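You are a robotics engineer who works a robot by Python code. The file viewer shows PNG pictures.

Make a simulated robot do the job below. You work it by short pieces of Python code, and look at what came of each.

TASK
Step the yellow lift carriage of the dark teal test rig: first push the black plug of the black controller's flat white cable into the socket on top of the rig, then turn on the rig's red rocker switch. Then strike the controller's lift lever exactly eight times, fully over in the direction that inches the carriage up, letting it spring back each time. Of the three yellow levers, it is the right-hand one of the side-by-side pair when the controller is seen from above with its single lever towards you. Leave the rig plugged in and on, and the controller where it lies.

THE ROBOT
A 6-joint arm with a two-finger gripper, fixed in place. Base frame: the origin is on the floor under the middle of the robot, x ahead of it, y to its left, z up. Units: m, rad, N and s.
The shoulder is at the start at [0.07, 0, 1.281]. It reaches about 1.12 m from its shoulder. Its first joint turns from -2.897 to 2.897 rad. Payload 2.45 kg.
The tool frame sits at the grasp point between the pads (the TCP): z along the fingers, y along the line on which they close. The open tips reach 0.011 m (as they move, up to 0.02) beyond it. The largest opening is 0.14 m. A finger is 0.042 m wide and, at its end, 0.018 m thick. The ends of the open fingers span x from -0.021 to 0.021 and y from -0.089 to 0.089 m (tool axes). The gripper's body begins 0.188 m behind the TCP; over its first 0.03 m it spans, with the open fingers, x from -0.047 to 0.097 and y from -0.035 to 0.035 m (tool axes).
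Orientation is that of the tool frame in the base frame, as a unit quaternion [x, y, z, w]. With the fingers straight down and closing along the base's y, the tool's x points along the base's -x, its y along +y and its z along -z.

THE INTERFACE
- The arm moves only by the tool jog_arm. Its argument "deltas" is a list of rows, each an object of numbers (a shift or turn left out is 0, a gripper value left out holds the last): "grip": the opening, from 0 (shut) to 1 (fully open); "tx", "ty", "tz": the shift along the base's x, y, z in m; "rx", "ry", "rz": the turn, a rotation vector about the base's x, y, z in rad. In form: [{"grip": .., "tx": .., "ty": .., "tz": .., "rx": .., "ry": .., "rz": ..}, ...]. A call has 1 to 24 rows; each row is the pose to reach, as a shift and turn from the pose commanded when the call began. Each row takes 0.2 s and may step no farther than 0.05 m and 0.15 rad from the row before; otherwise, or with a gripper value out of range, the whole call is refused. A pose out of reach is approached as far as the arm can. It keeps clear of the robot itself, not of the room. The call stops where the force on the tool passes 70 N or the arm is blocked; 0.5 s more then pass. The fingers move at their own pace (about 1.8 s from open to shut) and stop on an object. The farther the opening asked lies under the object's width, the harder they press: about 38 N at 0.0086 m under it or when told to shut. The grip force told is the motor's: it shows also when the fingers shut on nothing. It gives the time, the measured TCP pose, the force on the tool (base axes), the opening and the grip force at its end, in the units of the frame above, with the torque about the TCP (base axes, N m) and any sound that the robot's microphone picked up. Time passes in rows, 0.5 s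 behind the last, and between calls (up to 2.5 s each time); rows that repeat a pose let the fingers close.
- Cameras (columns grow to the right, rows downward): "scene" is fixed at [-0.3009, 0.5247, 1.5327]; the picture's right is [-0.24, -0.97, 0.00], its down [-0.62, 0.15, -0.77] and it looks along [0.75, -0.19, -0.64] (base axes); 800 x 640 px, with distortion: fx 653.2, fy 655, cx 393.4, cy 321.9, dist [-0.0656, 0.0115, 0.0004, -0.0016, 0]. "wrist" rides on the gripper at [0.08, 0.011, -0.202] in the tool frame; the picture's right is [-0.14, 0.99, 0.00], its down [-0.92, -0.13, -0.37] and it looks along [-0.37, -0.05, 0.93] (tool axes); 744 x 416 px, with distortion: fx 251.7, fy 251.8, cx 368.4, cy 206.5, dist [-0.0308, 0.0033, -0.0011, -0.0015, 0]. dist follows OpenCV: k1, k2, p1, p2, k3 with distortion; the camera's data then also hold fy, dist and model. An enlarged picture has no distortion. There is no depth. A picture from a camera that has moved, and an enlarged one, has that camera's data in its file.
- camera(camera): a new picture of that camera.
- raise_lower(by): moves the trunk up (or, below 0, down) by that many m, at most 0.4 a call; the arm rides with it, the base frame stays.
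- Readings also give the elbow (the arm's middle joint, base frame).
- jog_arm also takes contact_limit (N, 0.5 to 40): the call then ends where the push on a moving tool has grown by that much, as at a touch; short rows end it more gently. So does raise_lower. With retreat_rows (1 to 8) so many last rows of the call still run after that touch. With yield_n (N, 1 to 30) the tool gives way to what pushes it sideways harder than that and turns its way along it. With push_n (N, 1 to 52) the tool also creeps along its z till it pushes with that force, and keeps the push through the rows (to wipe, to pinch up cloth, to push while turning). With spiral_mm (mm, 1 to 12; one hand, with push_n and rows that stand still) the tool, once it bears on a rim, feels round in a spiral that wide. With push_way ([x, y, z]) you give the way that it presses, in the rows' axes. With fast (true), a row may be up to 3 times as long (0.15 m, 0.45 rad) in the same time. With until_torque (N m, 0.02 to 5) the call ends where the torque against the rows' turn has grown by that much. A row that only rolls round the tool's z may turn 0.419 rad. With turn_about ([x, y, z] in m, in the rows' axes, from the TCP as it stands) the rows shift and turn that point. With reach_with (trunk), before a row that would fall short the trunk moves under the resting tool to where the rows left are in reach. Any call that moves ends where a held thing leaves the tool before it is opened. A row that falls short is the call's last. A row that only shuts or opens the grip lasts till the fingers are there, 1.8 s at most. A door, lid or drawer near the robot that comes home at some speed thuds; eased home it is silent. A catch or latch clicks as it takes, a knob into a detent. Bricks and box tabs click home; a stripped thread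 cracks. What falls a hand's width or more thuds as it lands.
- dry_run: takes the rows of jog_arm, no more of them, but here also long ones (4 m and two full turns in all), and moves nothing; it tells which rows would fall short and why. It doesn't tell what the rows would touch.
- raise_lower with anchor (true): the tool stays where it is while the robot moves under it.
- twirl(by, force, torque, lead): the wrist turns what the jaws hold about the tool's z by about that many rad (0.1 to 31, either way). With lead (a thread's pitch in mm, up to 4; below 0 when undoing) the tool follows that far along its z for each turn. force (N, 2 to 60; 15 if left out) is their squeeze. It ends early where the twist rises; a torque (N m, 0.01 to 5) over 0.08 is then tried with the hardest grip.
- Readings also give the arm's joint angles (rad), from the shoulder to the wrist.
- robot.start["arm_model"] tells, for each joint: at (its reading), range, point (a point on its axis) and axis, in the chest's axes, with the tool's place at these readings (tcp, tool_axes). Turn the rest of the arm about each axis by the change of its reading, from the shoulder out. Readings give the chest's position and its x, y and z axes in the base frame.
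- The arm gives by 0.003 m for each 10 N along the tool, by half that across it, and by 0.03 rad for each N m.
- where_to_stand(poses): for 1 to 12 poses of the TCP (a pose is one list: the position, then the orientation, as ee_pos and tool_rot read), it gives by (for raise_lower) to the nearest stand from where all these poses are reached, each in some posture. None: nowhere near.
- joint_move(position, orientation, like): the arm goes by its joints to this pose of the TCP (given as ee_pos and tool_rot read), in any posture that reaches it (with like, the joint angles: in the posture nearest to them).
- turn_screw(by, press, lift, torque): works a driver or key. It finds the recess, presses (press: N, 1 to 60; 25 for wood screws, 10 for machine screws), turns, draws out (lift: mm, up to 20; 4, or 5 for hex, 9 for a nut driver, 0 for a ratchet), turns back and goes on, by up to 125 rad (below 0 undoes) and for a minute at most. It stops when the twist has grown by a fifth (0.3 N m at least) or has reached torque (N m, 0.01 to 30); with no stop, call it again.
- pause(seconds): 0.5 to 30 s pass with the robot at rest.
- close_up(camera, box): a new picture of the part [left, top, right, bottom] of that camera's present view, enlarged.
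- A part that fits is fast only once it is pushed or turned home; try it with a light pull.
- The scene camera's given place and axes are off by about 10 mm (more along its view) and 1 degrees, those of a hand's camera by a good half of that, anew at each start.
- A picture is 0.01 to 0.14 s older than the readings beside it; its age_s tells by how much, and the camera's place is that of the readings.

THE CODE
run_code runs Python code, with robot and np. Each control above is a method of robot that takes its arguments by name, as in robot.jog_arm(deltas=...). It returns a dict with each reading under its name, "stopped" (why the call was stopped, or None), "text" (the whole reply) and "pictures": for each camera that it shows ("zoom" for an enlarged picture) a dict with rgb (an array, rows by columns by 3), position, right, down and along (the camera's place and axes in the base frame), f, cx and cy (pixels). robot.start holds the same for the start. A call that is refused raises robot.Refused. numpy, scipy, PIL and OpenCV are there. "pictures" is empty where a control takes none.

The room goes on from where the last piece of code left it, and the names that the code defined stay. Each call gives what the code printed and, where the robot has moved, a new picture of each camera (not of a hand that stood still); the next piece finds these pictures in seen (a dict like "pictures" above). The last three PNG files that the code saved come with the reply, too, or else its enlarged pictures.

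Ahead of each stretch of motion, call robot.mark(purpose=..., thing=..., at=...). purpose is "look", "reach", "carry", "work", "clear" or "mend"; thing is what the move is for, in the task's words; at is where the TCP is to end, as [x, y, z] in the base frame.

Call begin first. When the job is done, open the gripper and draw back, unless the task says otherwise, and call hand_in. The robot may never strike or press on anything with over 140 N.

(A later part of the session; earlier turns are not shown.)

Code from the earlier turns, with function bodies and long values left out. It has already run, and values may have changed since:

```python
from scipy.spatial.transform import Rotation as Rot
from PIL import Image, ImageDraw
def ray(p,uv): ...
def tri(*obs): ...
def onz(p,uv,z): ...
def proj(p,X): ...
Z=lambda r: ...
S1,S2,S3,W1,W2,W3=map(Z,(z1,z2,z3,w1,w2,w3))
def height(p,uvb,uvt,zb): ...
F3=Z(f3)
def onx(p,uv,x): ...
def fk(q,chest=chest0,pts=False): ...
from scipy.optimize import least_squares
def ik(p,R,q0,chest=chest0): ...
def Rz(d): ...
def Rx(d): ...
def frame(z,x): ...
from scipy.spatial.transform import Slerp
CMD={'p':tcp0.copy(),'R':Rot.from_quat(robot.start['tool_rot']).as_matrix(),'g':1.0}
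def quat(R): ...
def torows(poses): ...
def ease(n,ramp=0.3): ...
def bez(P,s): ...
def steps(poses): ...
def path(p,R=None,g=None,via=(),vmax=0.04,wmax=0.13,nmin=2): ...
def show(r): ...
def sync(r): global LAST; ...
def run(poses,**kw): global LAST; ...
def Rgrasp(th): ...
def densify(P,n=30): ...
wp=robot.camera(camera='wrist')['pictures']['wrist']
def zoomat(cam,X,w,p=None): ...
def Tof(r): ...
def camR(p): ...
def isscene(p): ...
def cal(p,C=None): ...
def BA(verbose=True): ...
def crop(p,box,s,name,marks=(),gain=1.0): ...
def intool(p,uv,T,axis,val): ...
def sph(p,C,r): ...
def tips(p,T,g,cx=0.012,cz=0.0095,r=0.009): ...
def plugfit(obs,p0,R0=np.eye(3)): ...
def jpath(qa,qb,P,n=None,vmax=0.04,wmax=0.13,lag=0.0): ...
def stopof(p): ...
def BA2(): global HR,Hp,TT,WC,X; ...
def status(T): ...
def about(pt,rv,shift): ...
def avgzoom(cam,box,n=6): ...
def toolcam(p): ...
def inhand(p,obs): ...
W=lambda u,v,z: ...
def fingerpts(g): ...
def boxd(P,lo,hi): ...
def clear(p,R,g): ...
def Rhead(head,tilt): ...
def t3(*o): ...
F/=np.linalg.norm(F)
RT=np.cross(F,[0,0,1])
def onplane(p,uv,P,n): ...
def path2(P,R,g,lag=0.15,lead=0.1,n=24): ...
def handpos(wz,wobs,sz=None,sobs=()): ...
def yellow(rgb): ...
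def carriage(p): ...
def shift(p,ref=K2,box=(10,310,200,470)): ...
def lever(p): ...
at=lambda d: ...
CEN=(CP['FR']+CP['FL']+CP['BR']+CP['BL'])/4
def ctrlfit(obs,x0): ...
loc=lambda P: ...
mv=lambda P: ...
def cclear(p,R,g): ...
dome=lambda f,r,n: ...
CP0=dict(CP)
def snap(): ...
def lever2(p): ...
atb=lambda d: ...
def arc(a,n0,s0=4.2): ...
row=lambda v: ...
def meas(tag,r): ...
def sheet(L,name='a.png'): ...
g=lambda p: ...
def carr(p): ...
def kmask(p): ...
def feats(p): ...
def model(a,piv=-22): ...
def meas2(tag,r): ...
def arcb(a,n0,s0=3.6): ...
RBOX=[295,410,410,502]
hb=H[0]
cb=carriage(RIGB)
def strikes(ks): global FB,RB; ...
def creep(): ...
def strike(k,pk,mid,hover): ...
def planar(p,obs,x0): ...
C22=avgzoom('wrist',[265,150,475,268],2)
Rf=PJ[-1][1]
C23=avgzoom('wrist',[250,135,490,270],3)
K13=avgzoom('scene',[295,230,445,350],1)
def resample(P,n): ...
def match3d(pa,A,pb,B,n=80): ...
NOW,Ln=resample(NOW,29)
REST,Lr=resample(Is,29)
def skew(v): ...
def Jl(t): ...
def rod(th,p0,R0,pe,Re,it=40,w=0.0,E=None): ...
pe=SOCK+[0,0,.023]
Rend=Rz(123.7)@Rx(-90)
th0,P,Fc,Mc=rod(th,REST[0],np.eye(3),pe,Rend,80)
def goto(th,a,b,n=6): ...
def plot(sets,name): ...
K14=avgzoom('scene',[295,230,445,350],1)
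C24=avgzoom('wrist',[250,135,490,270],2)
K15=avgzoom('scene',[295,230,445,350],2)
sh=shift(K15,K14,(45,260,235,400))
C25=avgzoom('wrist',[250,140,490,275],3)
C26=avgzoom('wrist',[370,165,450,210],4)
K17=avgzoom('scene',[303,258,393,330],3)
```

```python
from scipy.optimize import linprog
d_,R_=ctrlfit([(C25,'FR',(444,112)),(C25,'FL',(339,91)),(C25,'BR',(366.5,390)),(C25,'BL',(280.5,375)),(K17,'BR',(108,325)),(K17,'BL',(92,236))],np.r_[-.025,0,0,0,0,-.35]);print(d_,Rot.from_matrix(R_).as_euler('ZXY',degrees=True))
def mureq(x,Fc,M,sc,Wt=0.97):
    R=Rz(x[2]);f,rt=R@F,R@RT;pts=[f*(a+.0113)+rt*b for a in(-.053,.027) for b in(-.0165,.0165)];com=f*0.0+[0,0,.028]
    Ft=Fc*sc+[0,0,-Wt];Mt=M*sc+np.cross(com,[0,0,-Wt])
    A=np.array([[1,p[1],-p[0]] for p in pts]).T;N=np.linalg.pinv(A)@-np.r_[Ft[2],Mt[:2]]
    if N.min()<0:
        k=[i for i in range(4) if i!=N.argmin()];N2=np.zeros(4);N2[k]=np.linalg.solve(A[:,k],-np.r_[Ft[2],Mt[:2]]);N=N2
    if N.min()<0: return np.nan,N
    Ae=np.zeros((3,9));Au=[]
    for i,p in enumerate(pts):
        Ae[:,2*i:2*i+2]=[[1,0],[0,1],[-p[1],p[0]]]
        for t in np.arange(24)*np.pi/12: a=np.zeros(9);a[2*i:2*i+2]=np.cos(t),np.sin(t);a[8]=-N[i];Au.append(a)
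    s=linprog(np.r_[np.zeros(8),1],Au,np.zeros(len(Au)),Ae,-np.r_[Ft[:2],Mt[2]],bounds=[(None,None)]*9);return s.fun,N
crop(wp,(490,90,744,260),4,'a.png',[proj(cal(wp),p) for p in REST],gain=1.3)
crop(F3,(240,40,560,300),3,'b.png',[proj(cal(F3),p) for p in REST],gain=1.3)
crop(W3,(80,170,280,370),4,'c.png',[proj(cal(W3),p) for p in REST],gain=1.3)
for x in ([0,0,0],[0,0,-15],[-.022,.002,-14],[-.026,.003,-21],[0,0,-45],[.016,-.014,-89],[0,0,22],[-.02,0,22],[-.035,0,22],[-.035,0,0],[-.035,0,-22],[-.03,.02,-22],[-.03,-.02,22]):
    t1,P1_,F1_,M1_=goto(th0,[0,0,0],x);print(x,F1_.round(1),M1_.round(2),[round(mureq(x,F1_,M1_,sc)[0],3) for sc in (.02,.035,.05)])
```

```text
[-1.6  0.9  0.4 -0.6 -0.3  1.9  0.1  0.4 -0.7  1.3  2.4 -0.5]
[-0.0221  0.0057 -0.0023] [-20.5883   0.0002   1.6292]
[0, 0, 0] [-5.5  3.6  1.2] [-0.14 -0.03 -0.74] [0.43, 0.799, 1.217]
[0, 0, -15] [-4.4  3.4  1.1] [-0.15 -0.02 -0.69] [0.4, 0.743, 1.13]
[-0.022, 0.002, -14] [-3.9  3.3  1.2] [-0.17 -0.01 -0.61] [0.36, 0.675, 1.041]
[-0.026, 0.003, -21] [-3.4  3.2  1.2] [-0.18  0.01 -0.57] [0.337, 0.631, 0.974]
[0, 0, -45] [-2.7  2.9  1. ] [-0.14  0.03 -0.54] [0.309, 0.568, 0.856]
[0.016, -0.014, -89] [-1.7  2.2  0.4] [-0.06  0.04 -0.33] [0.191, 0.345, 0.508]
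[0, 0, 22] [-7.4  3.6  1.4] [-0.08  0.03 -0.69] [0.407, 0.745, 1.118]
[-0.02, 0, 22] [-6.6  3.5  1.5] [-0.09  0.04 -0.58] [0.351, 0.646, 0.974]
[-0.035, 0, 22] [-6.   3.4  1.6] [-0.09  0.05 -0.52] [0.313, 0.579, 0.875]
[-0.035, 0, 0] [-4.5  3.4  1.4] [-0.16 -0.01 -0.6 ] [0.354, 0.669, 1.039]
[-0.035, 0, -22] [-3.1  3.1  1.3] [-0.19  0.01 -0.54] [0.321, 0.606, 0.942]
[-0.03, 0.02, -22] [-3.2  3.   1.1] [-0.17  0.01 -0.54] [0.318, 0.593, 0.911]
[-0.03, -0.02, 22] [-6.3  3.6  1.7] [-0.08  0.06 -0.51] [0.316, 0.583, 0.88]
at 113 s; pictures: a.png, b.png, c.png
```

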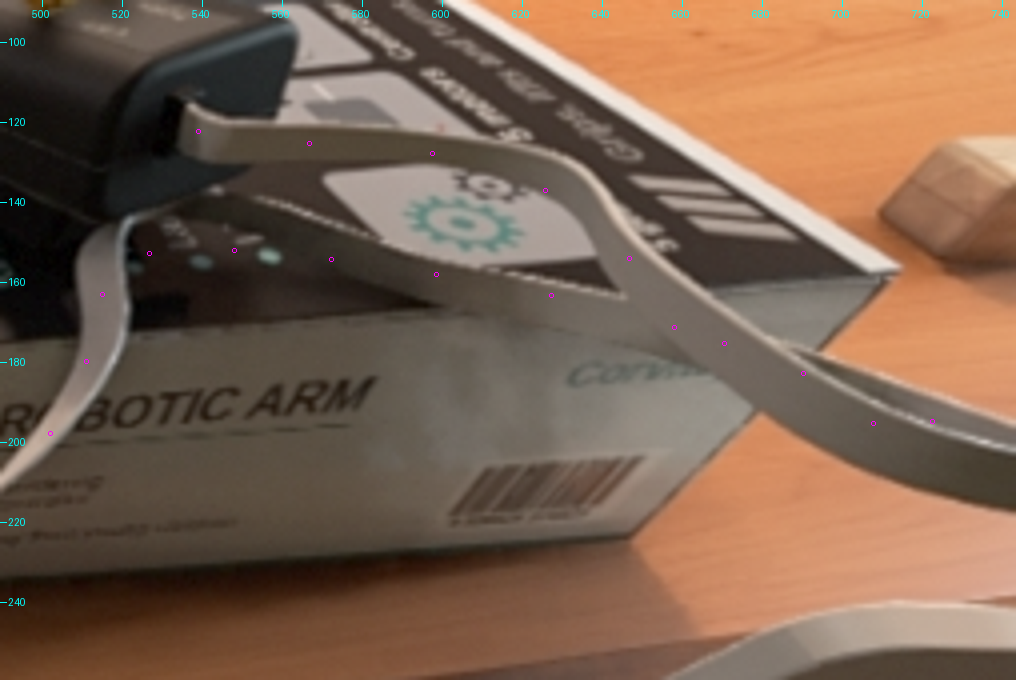

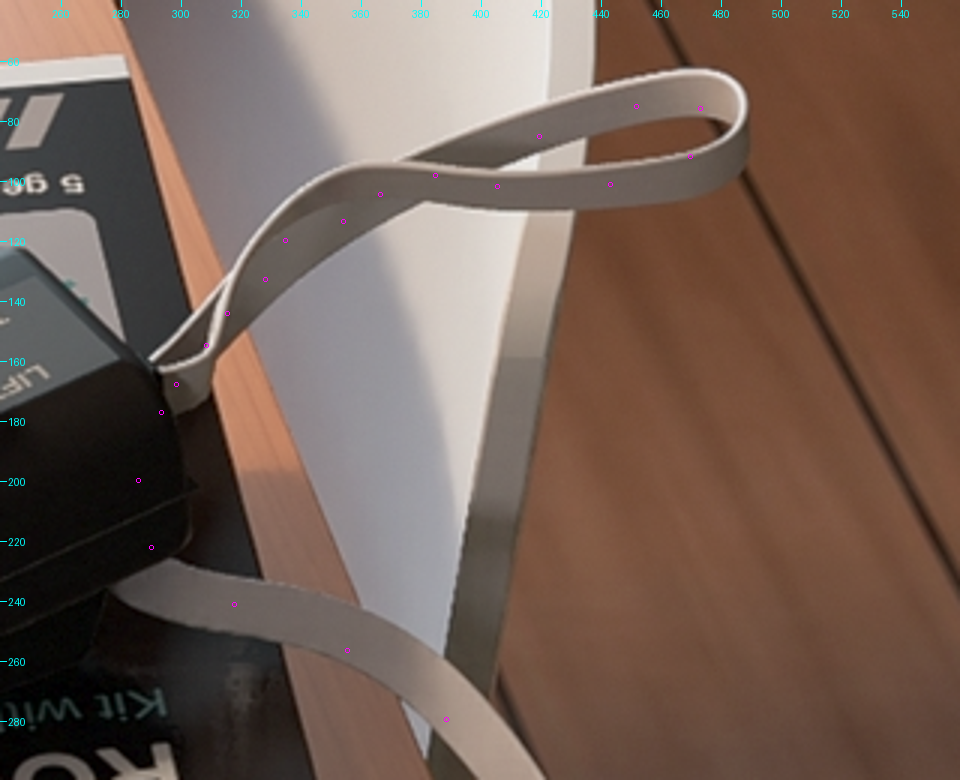

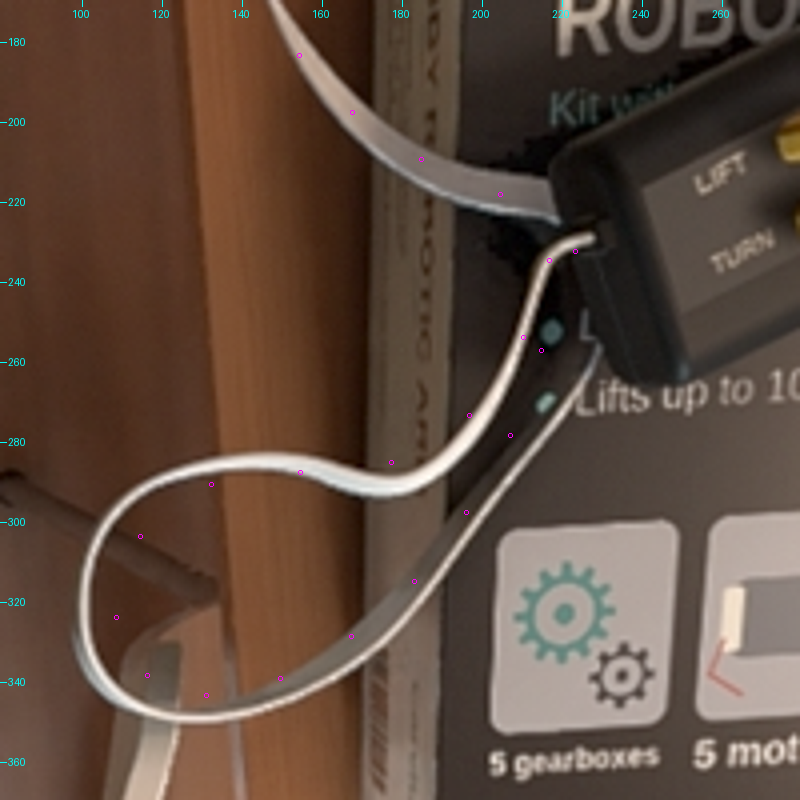

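```python
def gaps(p,obs,g,zrel):
    q=toolcam(p);Rt=frame([0,0,-1],F)
    def f(x): return np.concatenate([proj(q,x[:3]+Rt.T@Rz(x[3])@(CP0[n]-CEN))-uv for n,uv in obs.items()])
    s=least_squares(f,[0,0,-.01,-15],x_scale=[.01]*3+[10]);x=s.x;rt=Rt.T@Rz(x[3])@RT
    print(x,s.fun.round(1),'right gap',round(1000*((np.array([.012,g/2+.009,.009])-x[:3])@rt-.009-.0293),2),'left gap',round(1000*(-(np.array([-.012,-g/2-.009,.009])-x[:3])@rt-.009-.0293),2))
gaps(C22,dict(FR=(387,32),FL=(267,46),BR=(425,365),BL=(325,376)),.0585,0)
gaps(C23,dict(FR=(423.5,102),FL=(318,90.5),BR=(379.5,387),BL=(293,379)),.0663,0)
gaps(C24,dict(FR=(426.5,116.5),FL=(320,103),BR=(376,401.5),BL=(288.5,391.5)),.0692,0)
gaps(C25,dict(FR=(444,112),FL=(339,91),BR=(366.5,390),BL=(280.5,375)),.078,0)
```

```text
[-0.0031  0.0018 -0.0066 -1.0324] [-0.3 -0.2  0.2 -0.  -0.7  0.4  0.7 -0.1] right gap -2.11 left gap 1.57
[ -0.0068   0.0002  -0.0083 -14.311 ] [-0.6 -0.1  0.6 -0.2 -0.2  0.1  0.2  0.2] right gap -2.3 left gap 1.45
[ -0.0093  -0.0004  -0.0123 -15.3989] [-0.5 -0.   0.5 -0.2 -0.3 -0.3  0.3  0.6] right gap -1.49 left gap 2.58
[ -0.0107   0.0004  -0.0122 -19.9291] [-0.9  0.1  0.8 -0.5 -0.1  0.1  0.2  0.3] right gap -1.28 left gap 6.75
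at 113 s; pictures: none, as the robot has not moved
```

```python
res={}
for sgn in (-1,1):
    th=th0.copy()
    for a in range(15,361,15):
        th,P,Fc,Mc=rod(th,REST[0],np.eye(3),pe,Rz(sgn*a)@Rend,14 if a%90 else 120)
        if a%90==0:
            M=Mc+np.cross(P[0]-np.r_[CEN[:2],.8485],Fc);res[sgn*a]=(th.copy(),P);print(sgn*a,'E',round((th**2).sum()/2,3),Fc.round(1),M.round(2),round(mureq([0,0,0],Fc,M,.035)[0],2),P[:,2].min().round(3))
print('E0',(th0**2).sum()/2)
th=th0;prev=[0,0,0]
for a in range(-30,-361,-30):
    th,P,Fc,M=goto(th,prev,[0,0,a],3);prev=[0,0,a];print('yaw',a,round((th**2).sum()/2,3),Fc.round(1),M.round(2),round(mureq(prev,Fc,M,.035)[0],2));res['y%d'%a]=(th.copy(),P)
plot([(NOW,'red'),(res[-180][1],'green'),(res[-360][1],'blue'),(res[360][1],'orange'),(res['y-360'][1],'black'),(res['y-180'][1],'gray')],'a.png')
```

```text
-90 E 0.785 [-4.6  3.   0.2] [-0.04  0.02 -0.61] 0.6 0.821
-180 E 0.481 [-4.4  1.8 -0.1] [-0.02 -0.01 -0.59] 0.57 0.818
-270 E 0.791 [-5.1  1.  -0.1] [-0.01 -0.05 -0.7 ] 0.66 0.824
-360 E 1.591 [-5.3  1.   0.8] [-0.18 -0.14 -0.79] 0.84 0.827
90 E 1.294 [-6.9  1.3  0.7] [ 0.09 -0.05 -0.77] 0.74 0.817
180 E 0.978 [-6.6  2.1  0.2] [ 0.17 -0.01 -0.68] 0.62 0.805
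270 E 1.297 [-7.3  3.3 -0. ] [ 0.22  0.03 -0.69] 0.63 0.8
360 E 2.183 [-10.1   4.8  -0.7] [ 0.29  0.03 -0.94] 0.82 0.801
E0 1.5462386159047403
yaw -30 1.186 [-3.5  3.2  1. ] [-0.16  0.   -0.62] 0.66
yaw -60 0.905 [-2.1  2.6  0.8] [-0.12  0.06 -0.46] 0.48
yaw -90 0.707 [-1.4  2.1  0.4] [-0.06  0.06 -0.3 ] 0.31
yaw -120 0.597 [-1.3  1.4  0.2] [-0.03  0.04 -0.12] 0.14
yaw -150 0.588 [-1.7  0.8 -0.1] [-0.01  0.01  0.08] 0.1
yaw -180 0.693 [-2.8  0.2 -0.3] [-0.01 -0.06  0.33] 0.32
yaw -210 0.94 [-4.5 -0.3 -0.6] [ 0.   -0.14  0.61] 0.57
yaw -240 1.313 [-6.4 -0.6 -0.7] [ 0.02 -0.24  0.79] 0.77
yaw -270 1.74 [-8.2 -0.5 -0.9] [ 0.04 -0.34  0.81] 0.84
yaw -300 2.14 [-9.4 -0.  -1.1] [ 0.04 -0.47  0.69] 0.74
yaw -330 2.382 [-8.   1.1 -2.1] [-0.1  -0.94  0.24] nan
yaw -360 1.595 [-4.9  1.1  0.8] [-0.22 -0.15 -0.76] 0.83
at 113 s; pictures: a.png
```

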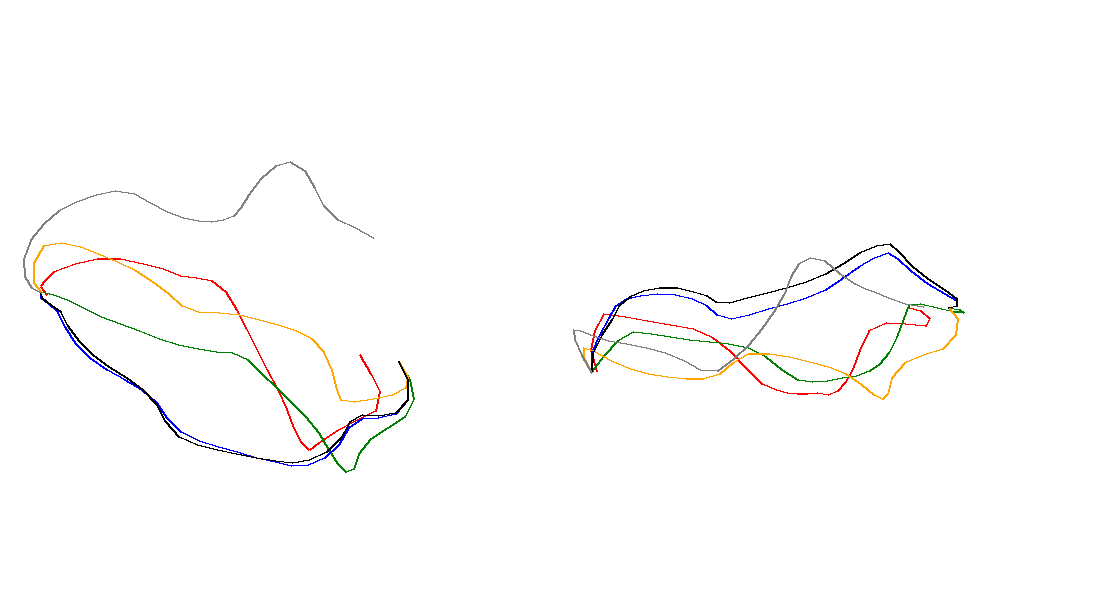

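```python
r=robot.pause(seconds=6);show(r)
Ka=avgzoom('scene',[303,258,393,330],2);print(shift(Ka,K17,(630,200,700,400)),shift(Ka,K17,(35,180,290,340)))
r=run([(CMD['p'].copy(),Rf,0.082/.14)])
Kb=avgzoom('scene',[303,258,393,330],2);print(shift(Kb,Ka,(635,200,700,400)),shift(Kb,Ka,(35,180,290,340)))
C27=avgzoom('wrist',[250,140,490,275],3);crop(C27,(200,0,520,416),3,'a.png',gain=2.0)
```

```text
{'stopped': None, 'time_s': 119.0, 'ee_pos': [0.5462, 0.3956, 0.8888], 'tool_rot': [0.806, -0.591, 0.0, 0.0], 'ft_force': [-0.8, 0.0, 0.6], 'ft_torque': [0.0, 0.02, -0.01], 'gripper_width': 0.078, 'finger_force': 0.3, 'joint angles': [-0.693, 0.939, 0.0, 1.569, 0.0, 0.634, -1.183], 'chest position': [0.0394, 0.0013, 1.2809]}
   >> ['mean force: [-0.11, 0.14, 0.02]']
[-0.038   0.0238] [-0.0641 -0.0644]
{'stopped': None, 'time_s': 120.0, 'ee_pos': [0.5462, 0.3956, 0.8888], 'tool_rot': [0.806, -0.591, 0.0, 0.0], 'ft_force': [0.3, 0.4, -0.5], 'ft_torque': [-0.02, 0.02, 0.01], 'gripper_width': 0.0819, 'finger_force': 0.0, 'joint angles': [-0.693, 0.939, 0.0, 1.569, 0.0, 0.634, -1.183], 'chest position': [0.0394, 0.0013, 1.2809]}
   >> ['mean force: [0.09, -0.16, -0.13]', "joints allow a turn about the tool's z of: [4.189, -1.745]"]
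[0.0018 0.0046] [-0.0101  0.0014]
at 120 s; pictures: scene, wrist, a.png
```

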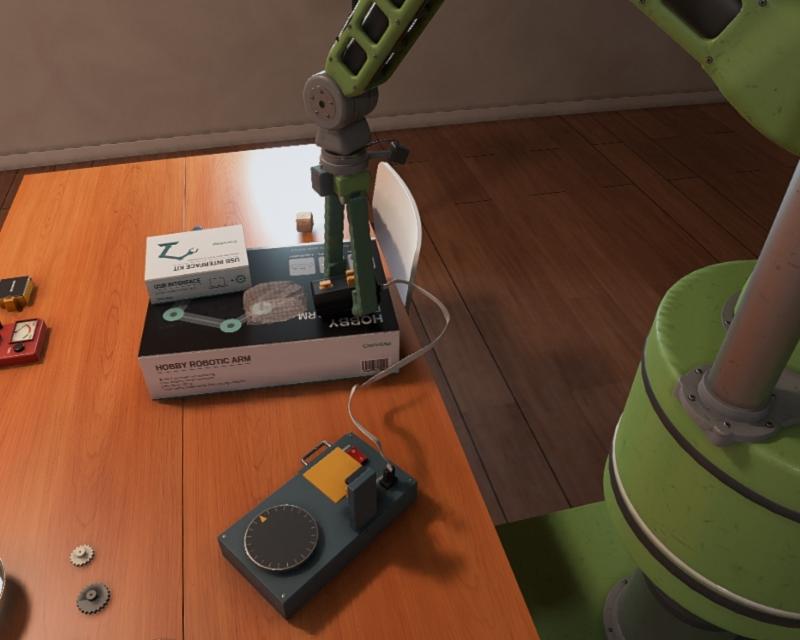

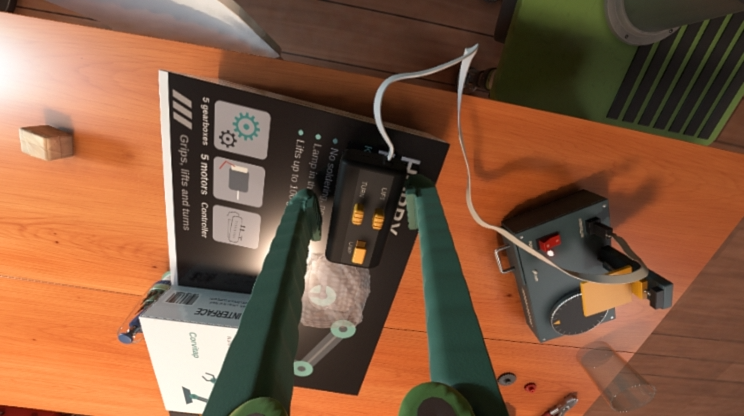

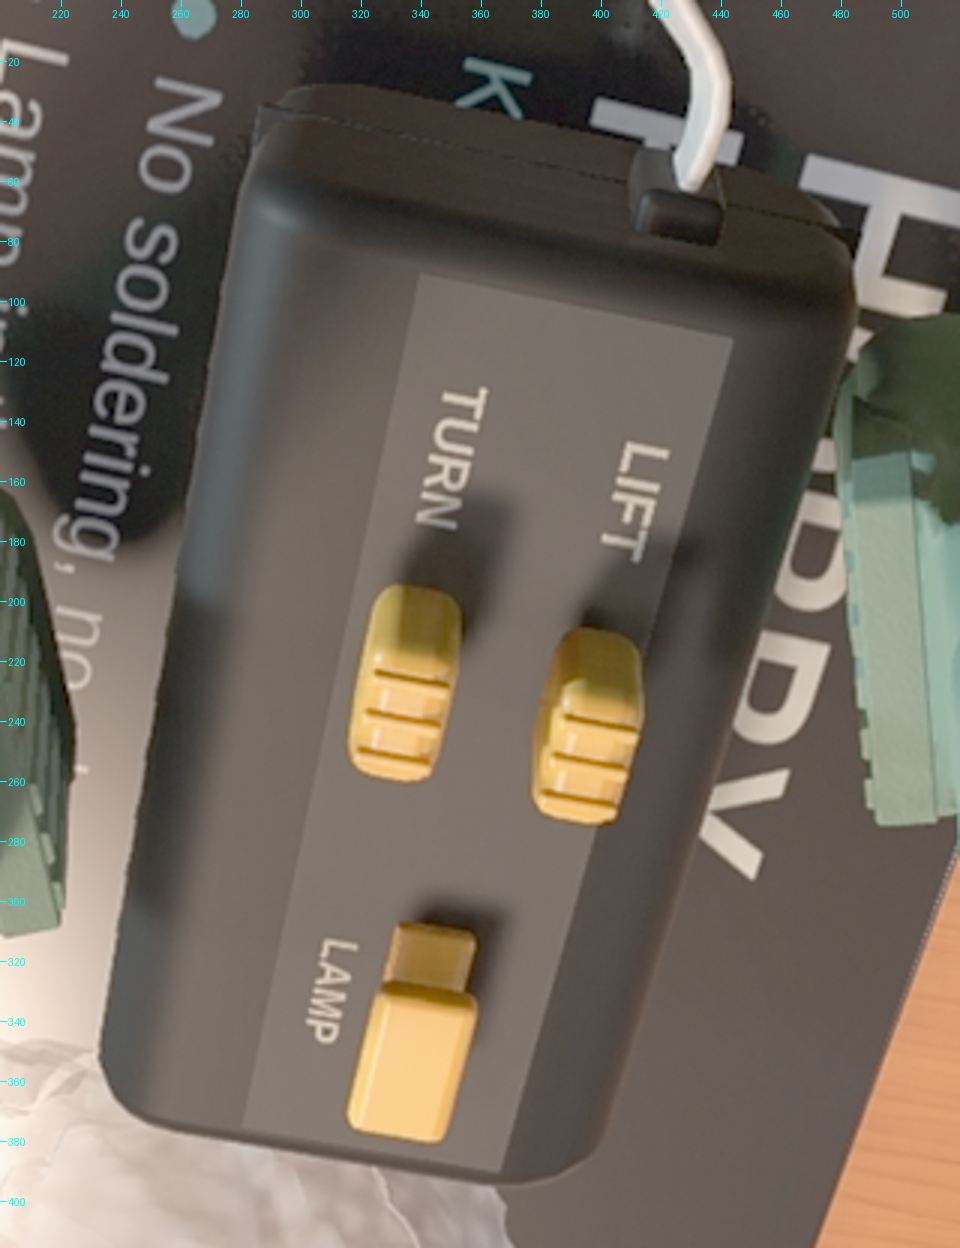

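```python
pn=CMD['p']-RT*0.014
robot.mark(purpose='mend',thing='nudge the black controller straight',at=[float(v) for v in pn])
r=run(path(pn,Rf,None,vmax=0.0035));r=robot.pause(seconds=6)
Ka=avgzoom('scene',[303,258,393,330],2)
r=run([(CMD['p'].copy(),Rf,0.087/.14)])
Kb=avgzoom('scene',[303,258,393,330],2);print(shift(Kb,Ka,(640,150,720,400)),shift(Kb,Ka,(35,180,290,340)))
C28=avgzoom('wrist',[250,140,490,275],3);crop(C28,(220,0,540,416),3,'a.png',gain=2.0);crop(Kb,(0,0,800,640),1,'b.png',gain=2.0)
```

```text
{'stopped': None, 'time_s': 121.6, 'ee_pos': [0.5608, 0.4012, 0.8883], 'tool_rot': [0.806, -0.592, 0.0, 0.001], 'ft_force': [-1.2, 0.0, 0.6], 'ft_torque': [-0.05, 0.01, -0.01], 'gripper_width': 0.0819, 'finger_force': 0.5, 'joint angles': [-0.686, 0.965, 0.0, 1.508, 0.0, 0.668, -1.189], 'chest position': [0.0393, 0.0012, 1.2809]}
   >> ["joints allow a turn about the tool's z of: [4.189, -1.745]"]
{'stopped': None, 'time_s': 128.1, 'ee_pos': [0.561, 0.4013, 0.8882], 'tool_rot': [0.806, -0.592, 0.0, 0.0], 'ft_force': [0.3, -0.7, -0.4], 'ft_torque': [0.01, 0.0, -0.01], 'gripper_width': 0.0872, 'finger_force': 0.0, 'joint angles': [-0.686, 0.965, 0.0, 1.51, 0.0, 0.667, -1.189], 'chest position': [0.0394, 0.0013, 1.2809]}
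   >> ['mean force: [0.13, 0.2, 0.2]', "joints allow a turn about the tool's z of: [4.189, -1.745]"]
[ 0.0189 -0.0007] [-0.0316 -0.0237]
at 128 s; pictures: scene, wrist, a.png, b.png
```

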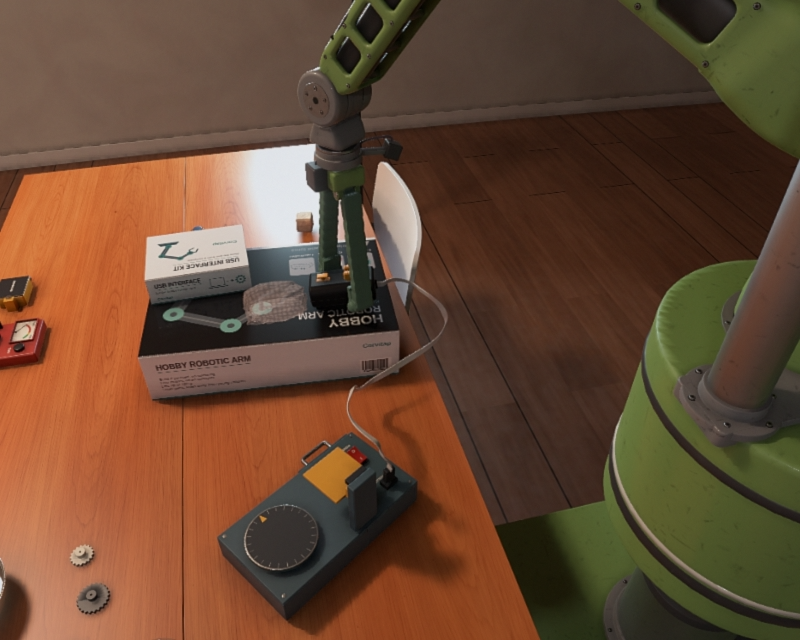

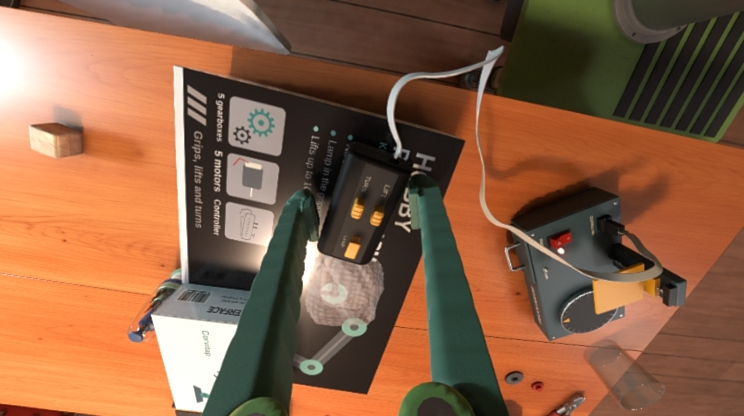

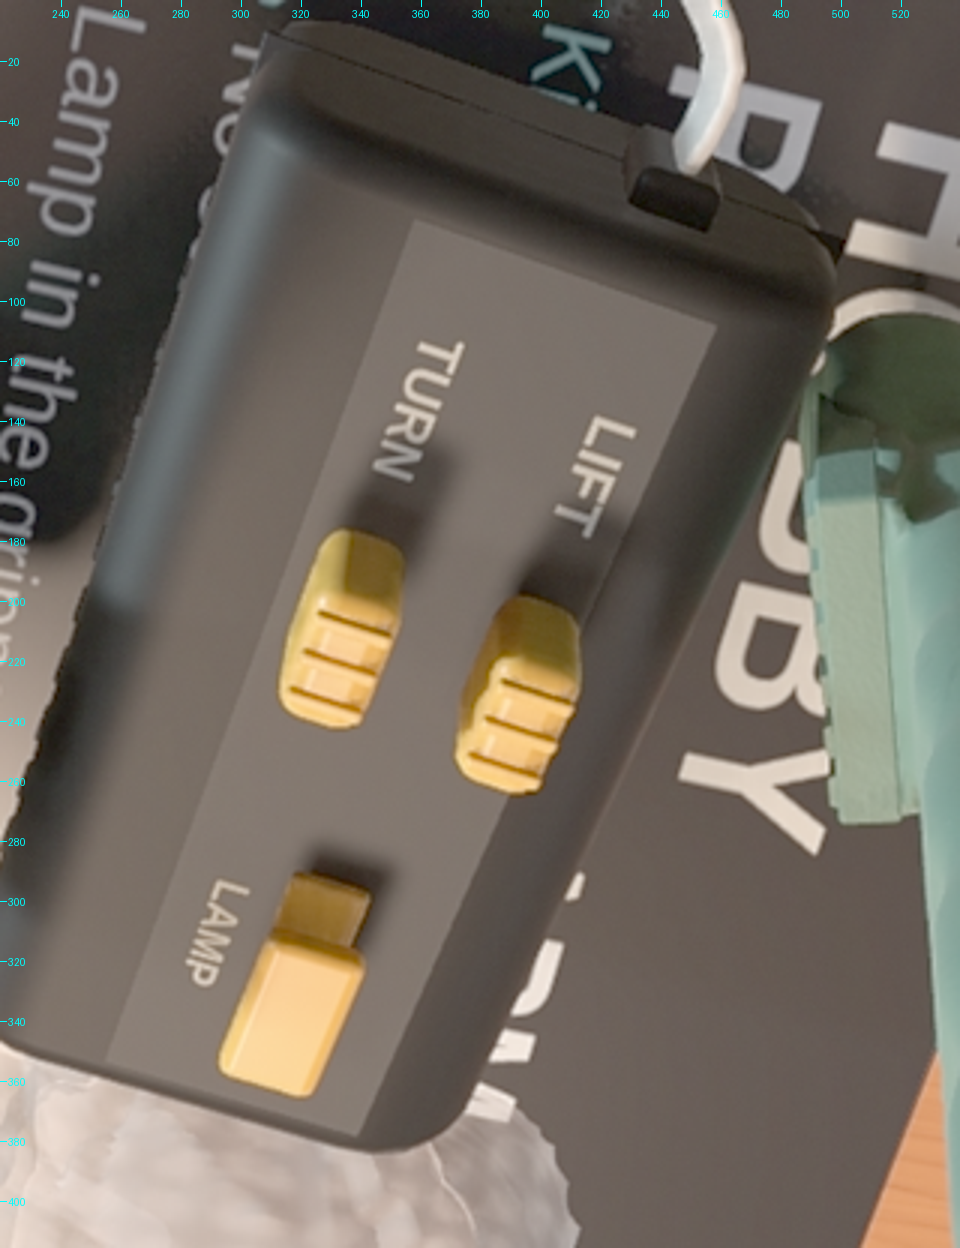

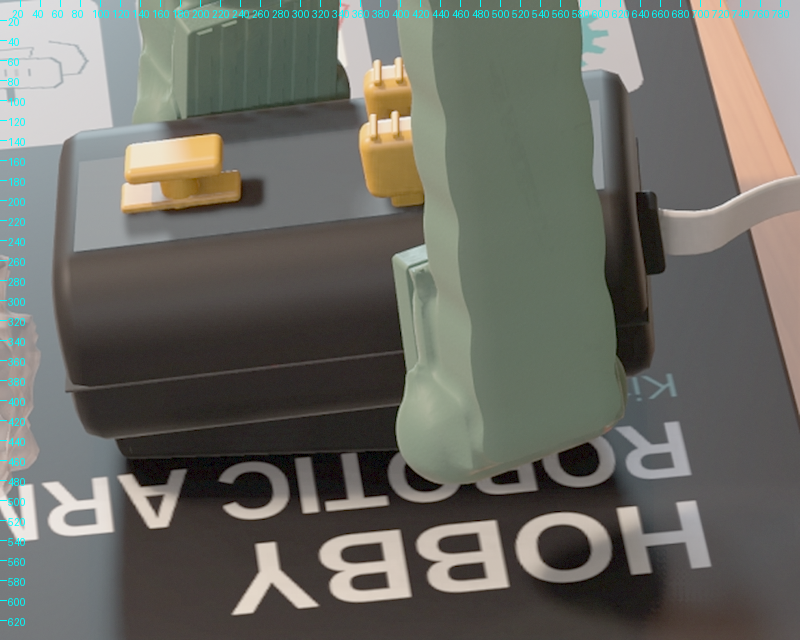

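```python
ob=dict(FR=(458.5,108),FL=(358,73),BR=(339,378),BL=(254,353));gaps(C28,ob,.087,0)
q=toolcam(C28);Rt=frame([0,0,-1],F)
x=least_squares(lambda x:np.concatenate([proj(q,x[:3]+Rt.T@Rz(x[3])@(CP0[n]-CEN))-uv for n,uv in ob.items()]),[0,0,-.01,-25],x_scale=[.01]*3+[10]).x
yaw=x[3]+1.0;pc=CMD['p']+Rf@[x[0],x[1]-.0018,0];pc[2]=CMD['p'][2]+.002;Rr=Rz(yaw)@Rf;pc=pc+Rr[:,0]*.004;print(yaw,pc)
pt=np.r_[(CEN+[-.010,-.002,0]+F*.004)[:2],pc[2]];Rt2=Rz(4)@Rf
robot.mark(purpose='mend',thing='set the black controller straight where it lay',at=[float(v) for v in pt])
r=run(path(pc,Rr,None,wmax=.12)+[(pc,Rr,0.053/.14),(pc,Rr,0.053/.14)])
if 0.056<r['gripper_width']<0.062:
    sl=Slerp([0,1],Rot.from_matrix([Rr,Rt2]))
    r=run([(pc+[0,0,.003],Rr,None)]+[(pc+(pt-pc)*s+[0,0,.005],sl(min(s,1)).as_matrix(),None) for s in ease(8)]+[(pt+[0,0,z],Rt2,None) for z in (.003,.001,-.0005,-.0015)])
C29=avgzoom('wrist',[250,135,490,270],2);crop(C29,(200,0,520,416),2,'a.png',gain=2.0)
```

```text
[ -0.0057  -0.001   -0.0123 -27.7462] [-0.6  0.1  0.5 -0.5 -0.5  0.2  0.6  0.2] right gap 0.76 left gap 4.39
-26.746229532190437 [0.5608 0.4036 0.889 ]
{'stopped': None, 'time_s': 131.0, 'ee_pos': [0.5615, 0.4034, 0.8905], 'tool_rot': [-0.647, 0.762, 0.0, 0.001], 'ft_force': [-0.8, -0.2, 0.3], 'ft_torque': [0.01, 0.0, 0.0], 'gripper_width': 0.0585, 'finger_force': 18.0, 'joint angles': [-0.689, 0.963, 0.0, 1.504, -0.002, 0.674, -0.719], 'chest position': [0.0394, 0.0013, 1.2809]}
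   >> ['mean force: [-0.07, -0.13, 0.05]', "joints allow a turn about the tool's z of: [3.665, -2.269]"]
{'stopped': None, 'time_s': 134.1, 'ee_pos': [0.5574, 0.3929, 0.8901], 'tool_rot': [0.827, -0.562, 0.0, 0.0], 'ft_force': [0.4, 1.8, 1.8], 'ft_torque': [-0.06, 0.0, -0.01], 'gripper_width': 0.0585, 'finger_force': 18.5, 'joint angles': [-0.679, 0.946, 0.0, 1.545, 0.0, 0.649, -1.265], 'chest position': [0.0392, 0.0013, 1.2809]}
   >> ["joints allow a turn about the tool's z of: [4.189, -1.745]"]
at 134 s; pictures: scene, wrist, a.png
```

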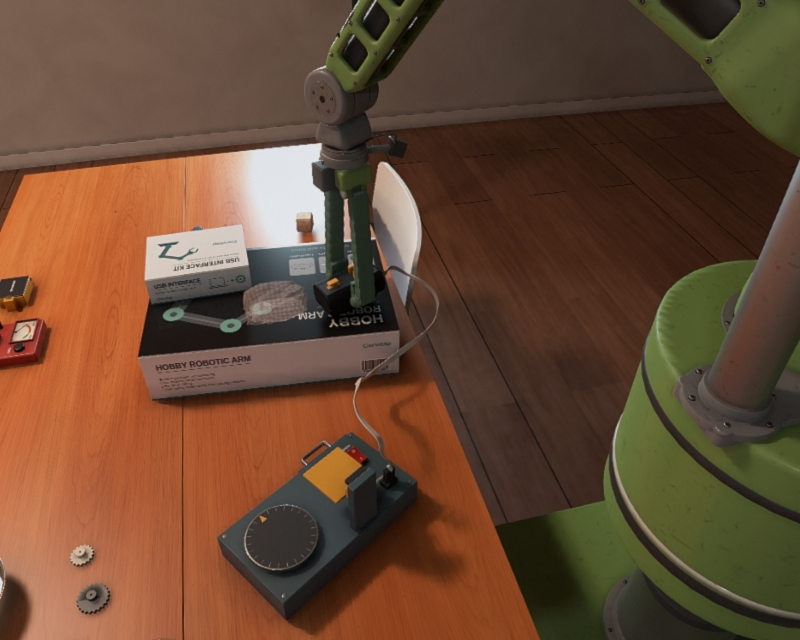

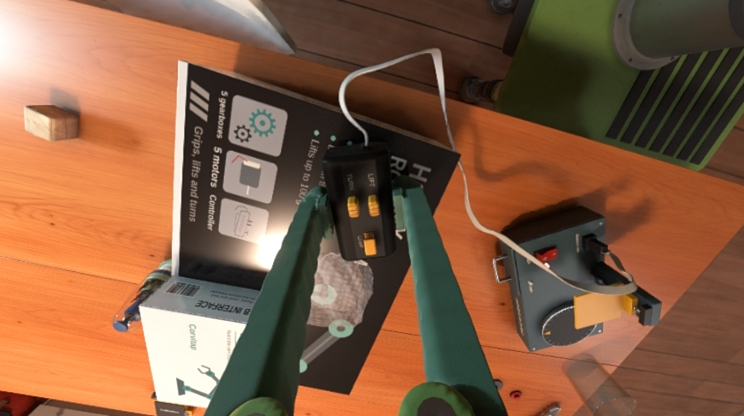

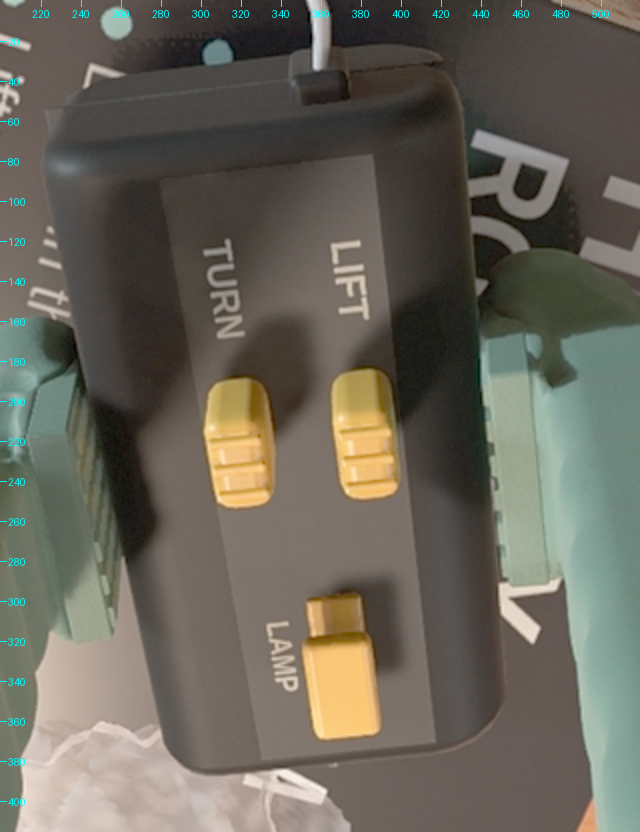

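```python
pend=CMD['p']+[0,-.03,.17]
robot.mark(purpose='clear',thing='black controller',at=[float(v) for v in pend])
r=run([(CMD['p'].copy(),Rt2,0.061/.14)])
for g in (0.0645,0.068):
    robot.pause(seconds=6)
    Ka=avgzoom('scene',[303,250,393,322],1)
    r=run([(CMD['p'].copy(),Rt2,g/.14)])
    Kb=avgzoom('scene',[303,250,393,322],1);sh=shift(Kb,Ka,(80,240,320,420));print(g,sh)
    if np.linalg.norm(sh)<0.25: break
C30=avgzoom('wrist',[250,135,490,270],2);crop(C30,(200,0,520,416),2,'a.png',gain=2.0)
Image.fromarray(np.hstack([((k['rgb']/255)**(1/1.6)*255).astype(np.uint8)[50:,50:750] for k in (Ka,Kb)])).save('b.png')
```

```text
{'stopped': None, 'time_s': 134.9, 'ee_pos': [0.557, 0.3941, 0.8892], 'tool_rot': [0.826, -0.563, 0.0, 0.0], 'ft_force': [0.3, 0.5, -0.3], 'ft_torque': [0.0, 0.02, -0.01], 'gripper_width': 0.0612, 'finger_force': 0.6, 'joint angles': [-0.679, 0.948, 0.0, 1.545, 0.0, 0.648, -1.265], 'chest position': [0.0394, 0.0013, 1.2809]}
   >> ['mean force: [0.28, 0.37, 0.5]', "joints allow a turn about the tool's z of: [4.189, -1.745]"]
{'stopped': None, 'time_s': 141.6, 'ee_pos': [0.557, 0.3942, 0.8892], 'tool_rot': [0.826, -0.563, 0.0, 0.0], 'ft_force': [-0.9, -1.1, 0.4], 'ft_torque': [0.03, 0.03, 0.0], 'gripper_width': 0.0638, 'finger_force': 0.1, 'joint angles': [-0.679, 0.948, 0.0, 1.545, 0.0, 0.648, -1.265], 'chest position': [0.0394, 0.0013, 1.2809]}
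   >> ['mean force: [-0.17, 0.01, -0.15]', "joints allow a turn about the tool's z of: [4.189, -1.745]"]
0.0645 [-0.0838  0.0059]
at 142 s; pictures: scene, wrist, a.png, b.png
```

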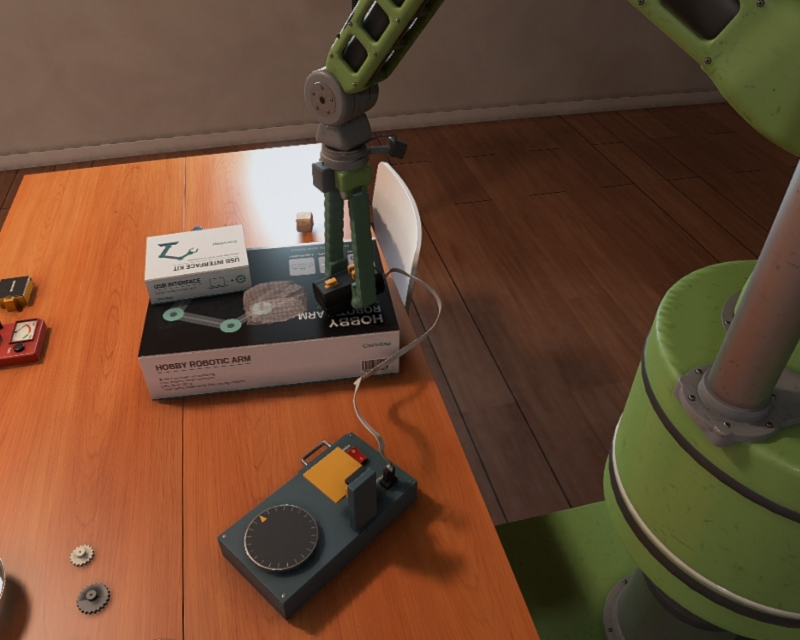

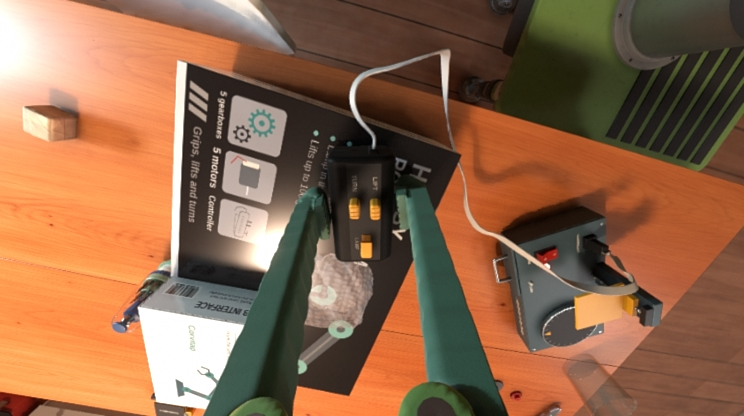

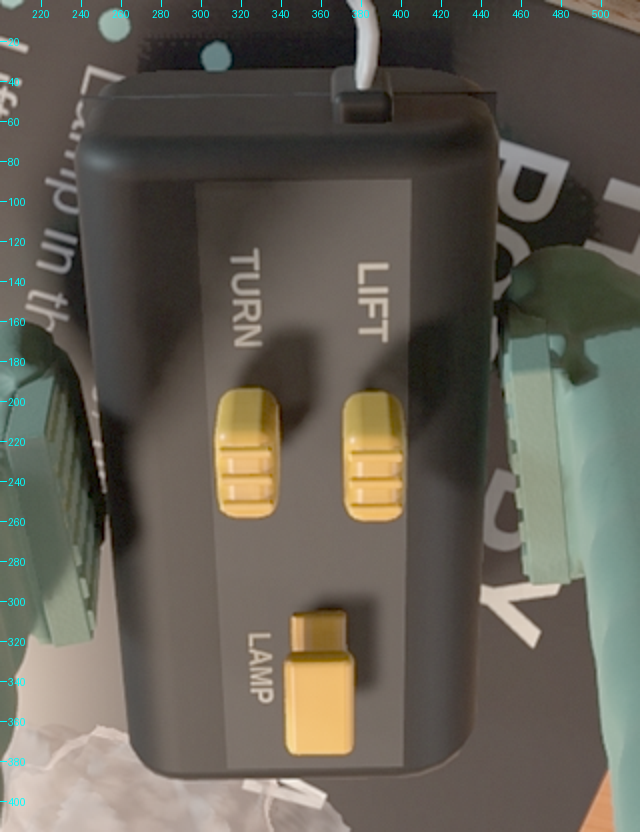

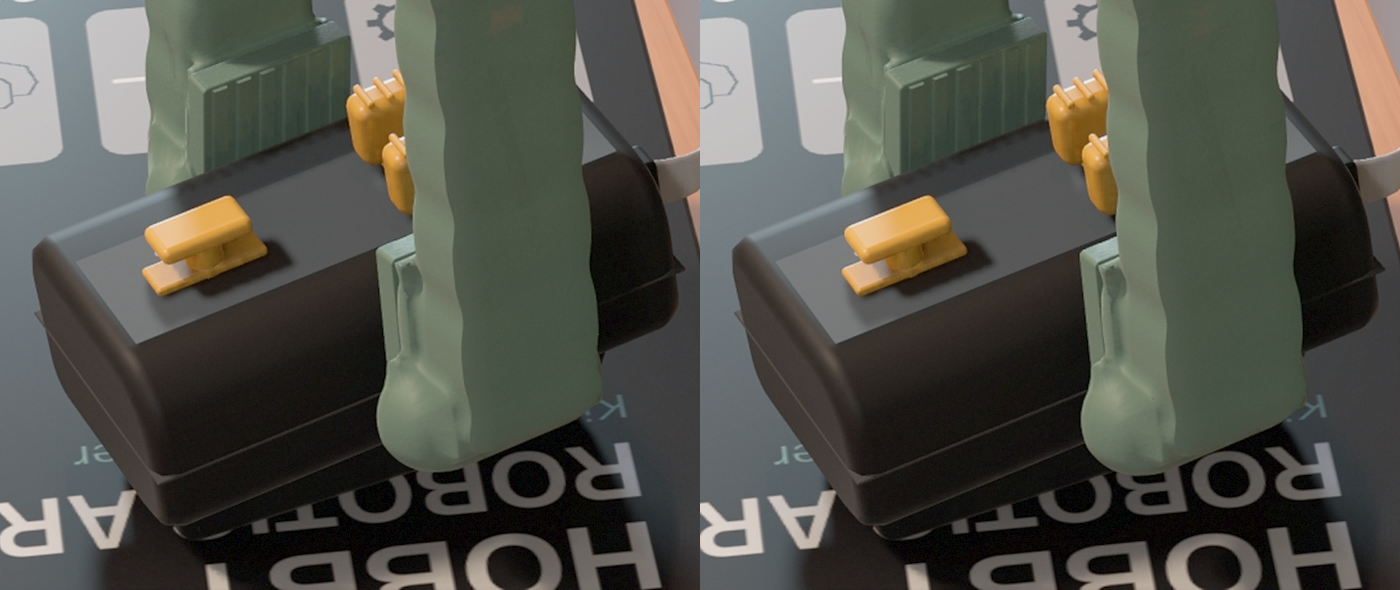

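```python
r=run([(CMD['p'].copy(),Rt2,0.09/.14)]+path(pend,Rt2,1.0,via=[CMD['p']+[0,0,.14]],vmax=0.025))
KF=avgzoom('scene',[303,250,393,322],2);print(shift(KF,Kb,(80,240,320,420)))
RF=avgzoom('scene',[200,420,430,630],2);print(hb+(carriage(avgzoom('scene',RBOX,1))-cb)*1000)
wf=robot.camera(camera='wrist')['pictures']['wrist'];RW=zoomat('wrist',W(.04,.04,0),190,wf)
crop(KF,(0,0,800,640),1,'a.png',gain=1.5);crop(RF,(0,0,800,640),1,'b.png',gain=1.3);crop(RW,(0,0,744,416),1,'c.png',gain=1.4)
```

```text
{'stopped': None, 'time_s': 145.1, 'ee_pos': [0.5575, 0.3653, 1.0574], 'tool_rot': [0.826, -0.563, -0.002, 0.0], 'ft_force': [-0.3, -0.2, -0.3], 'ft_torque': [0.01, 0.0, -0.02], 'gripper_width': 0.1397, 'finger_force': 0.2, 'joint angles': [-0.641, 0.653, 0.0, 1.593, 0.003, 0.897, -1.307], 'chest position': [0.0394, 0.0012, 1.2809]}
   >> ["joints allow a turn about the tool's z of: [4.189, -1.571]"]
[-0.0109 -0.031 ]
50.369150064092196
at 145 s; pictures: scene, wrist, a.png, b.png, c.png
```

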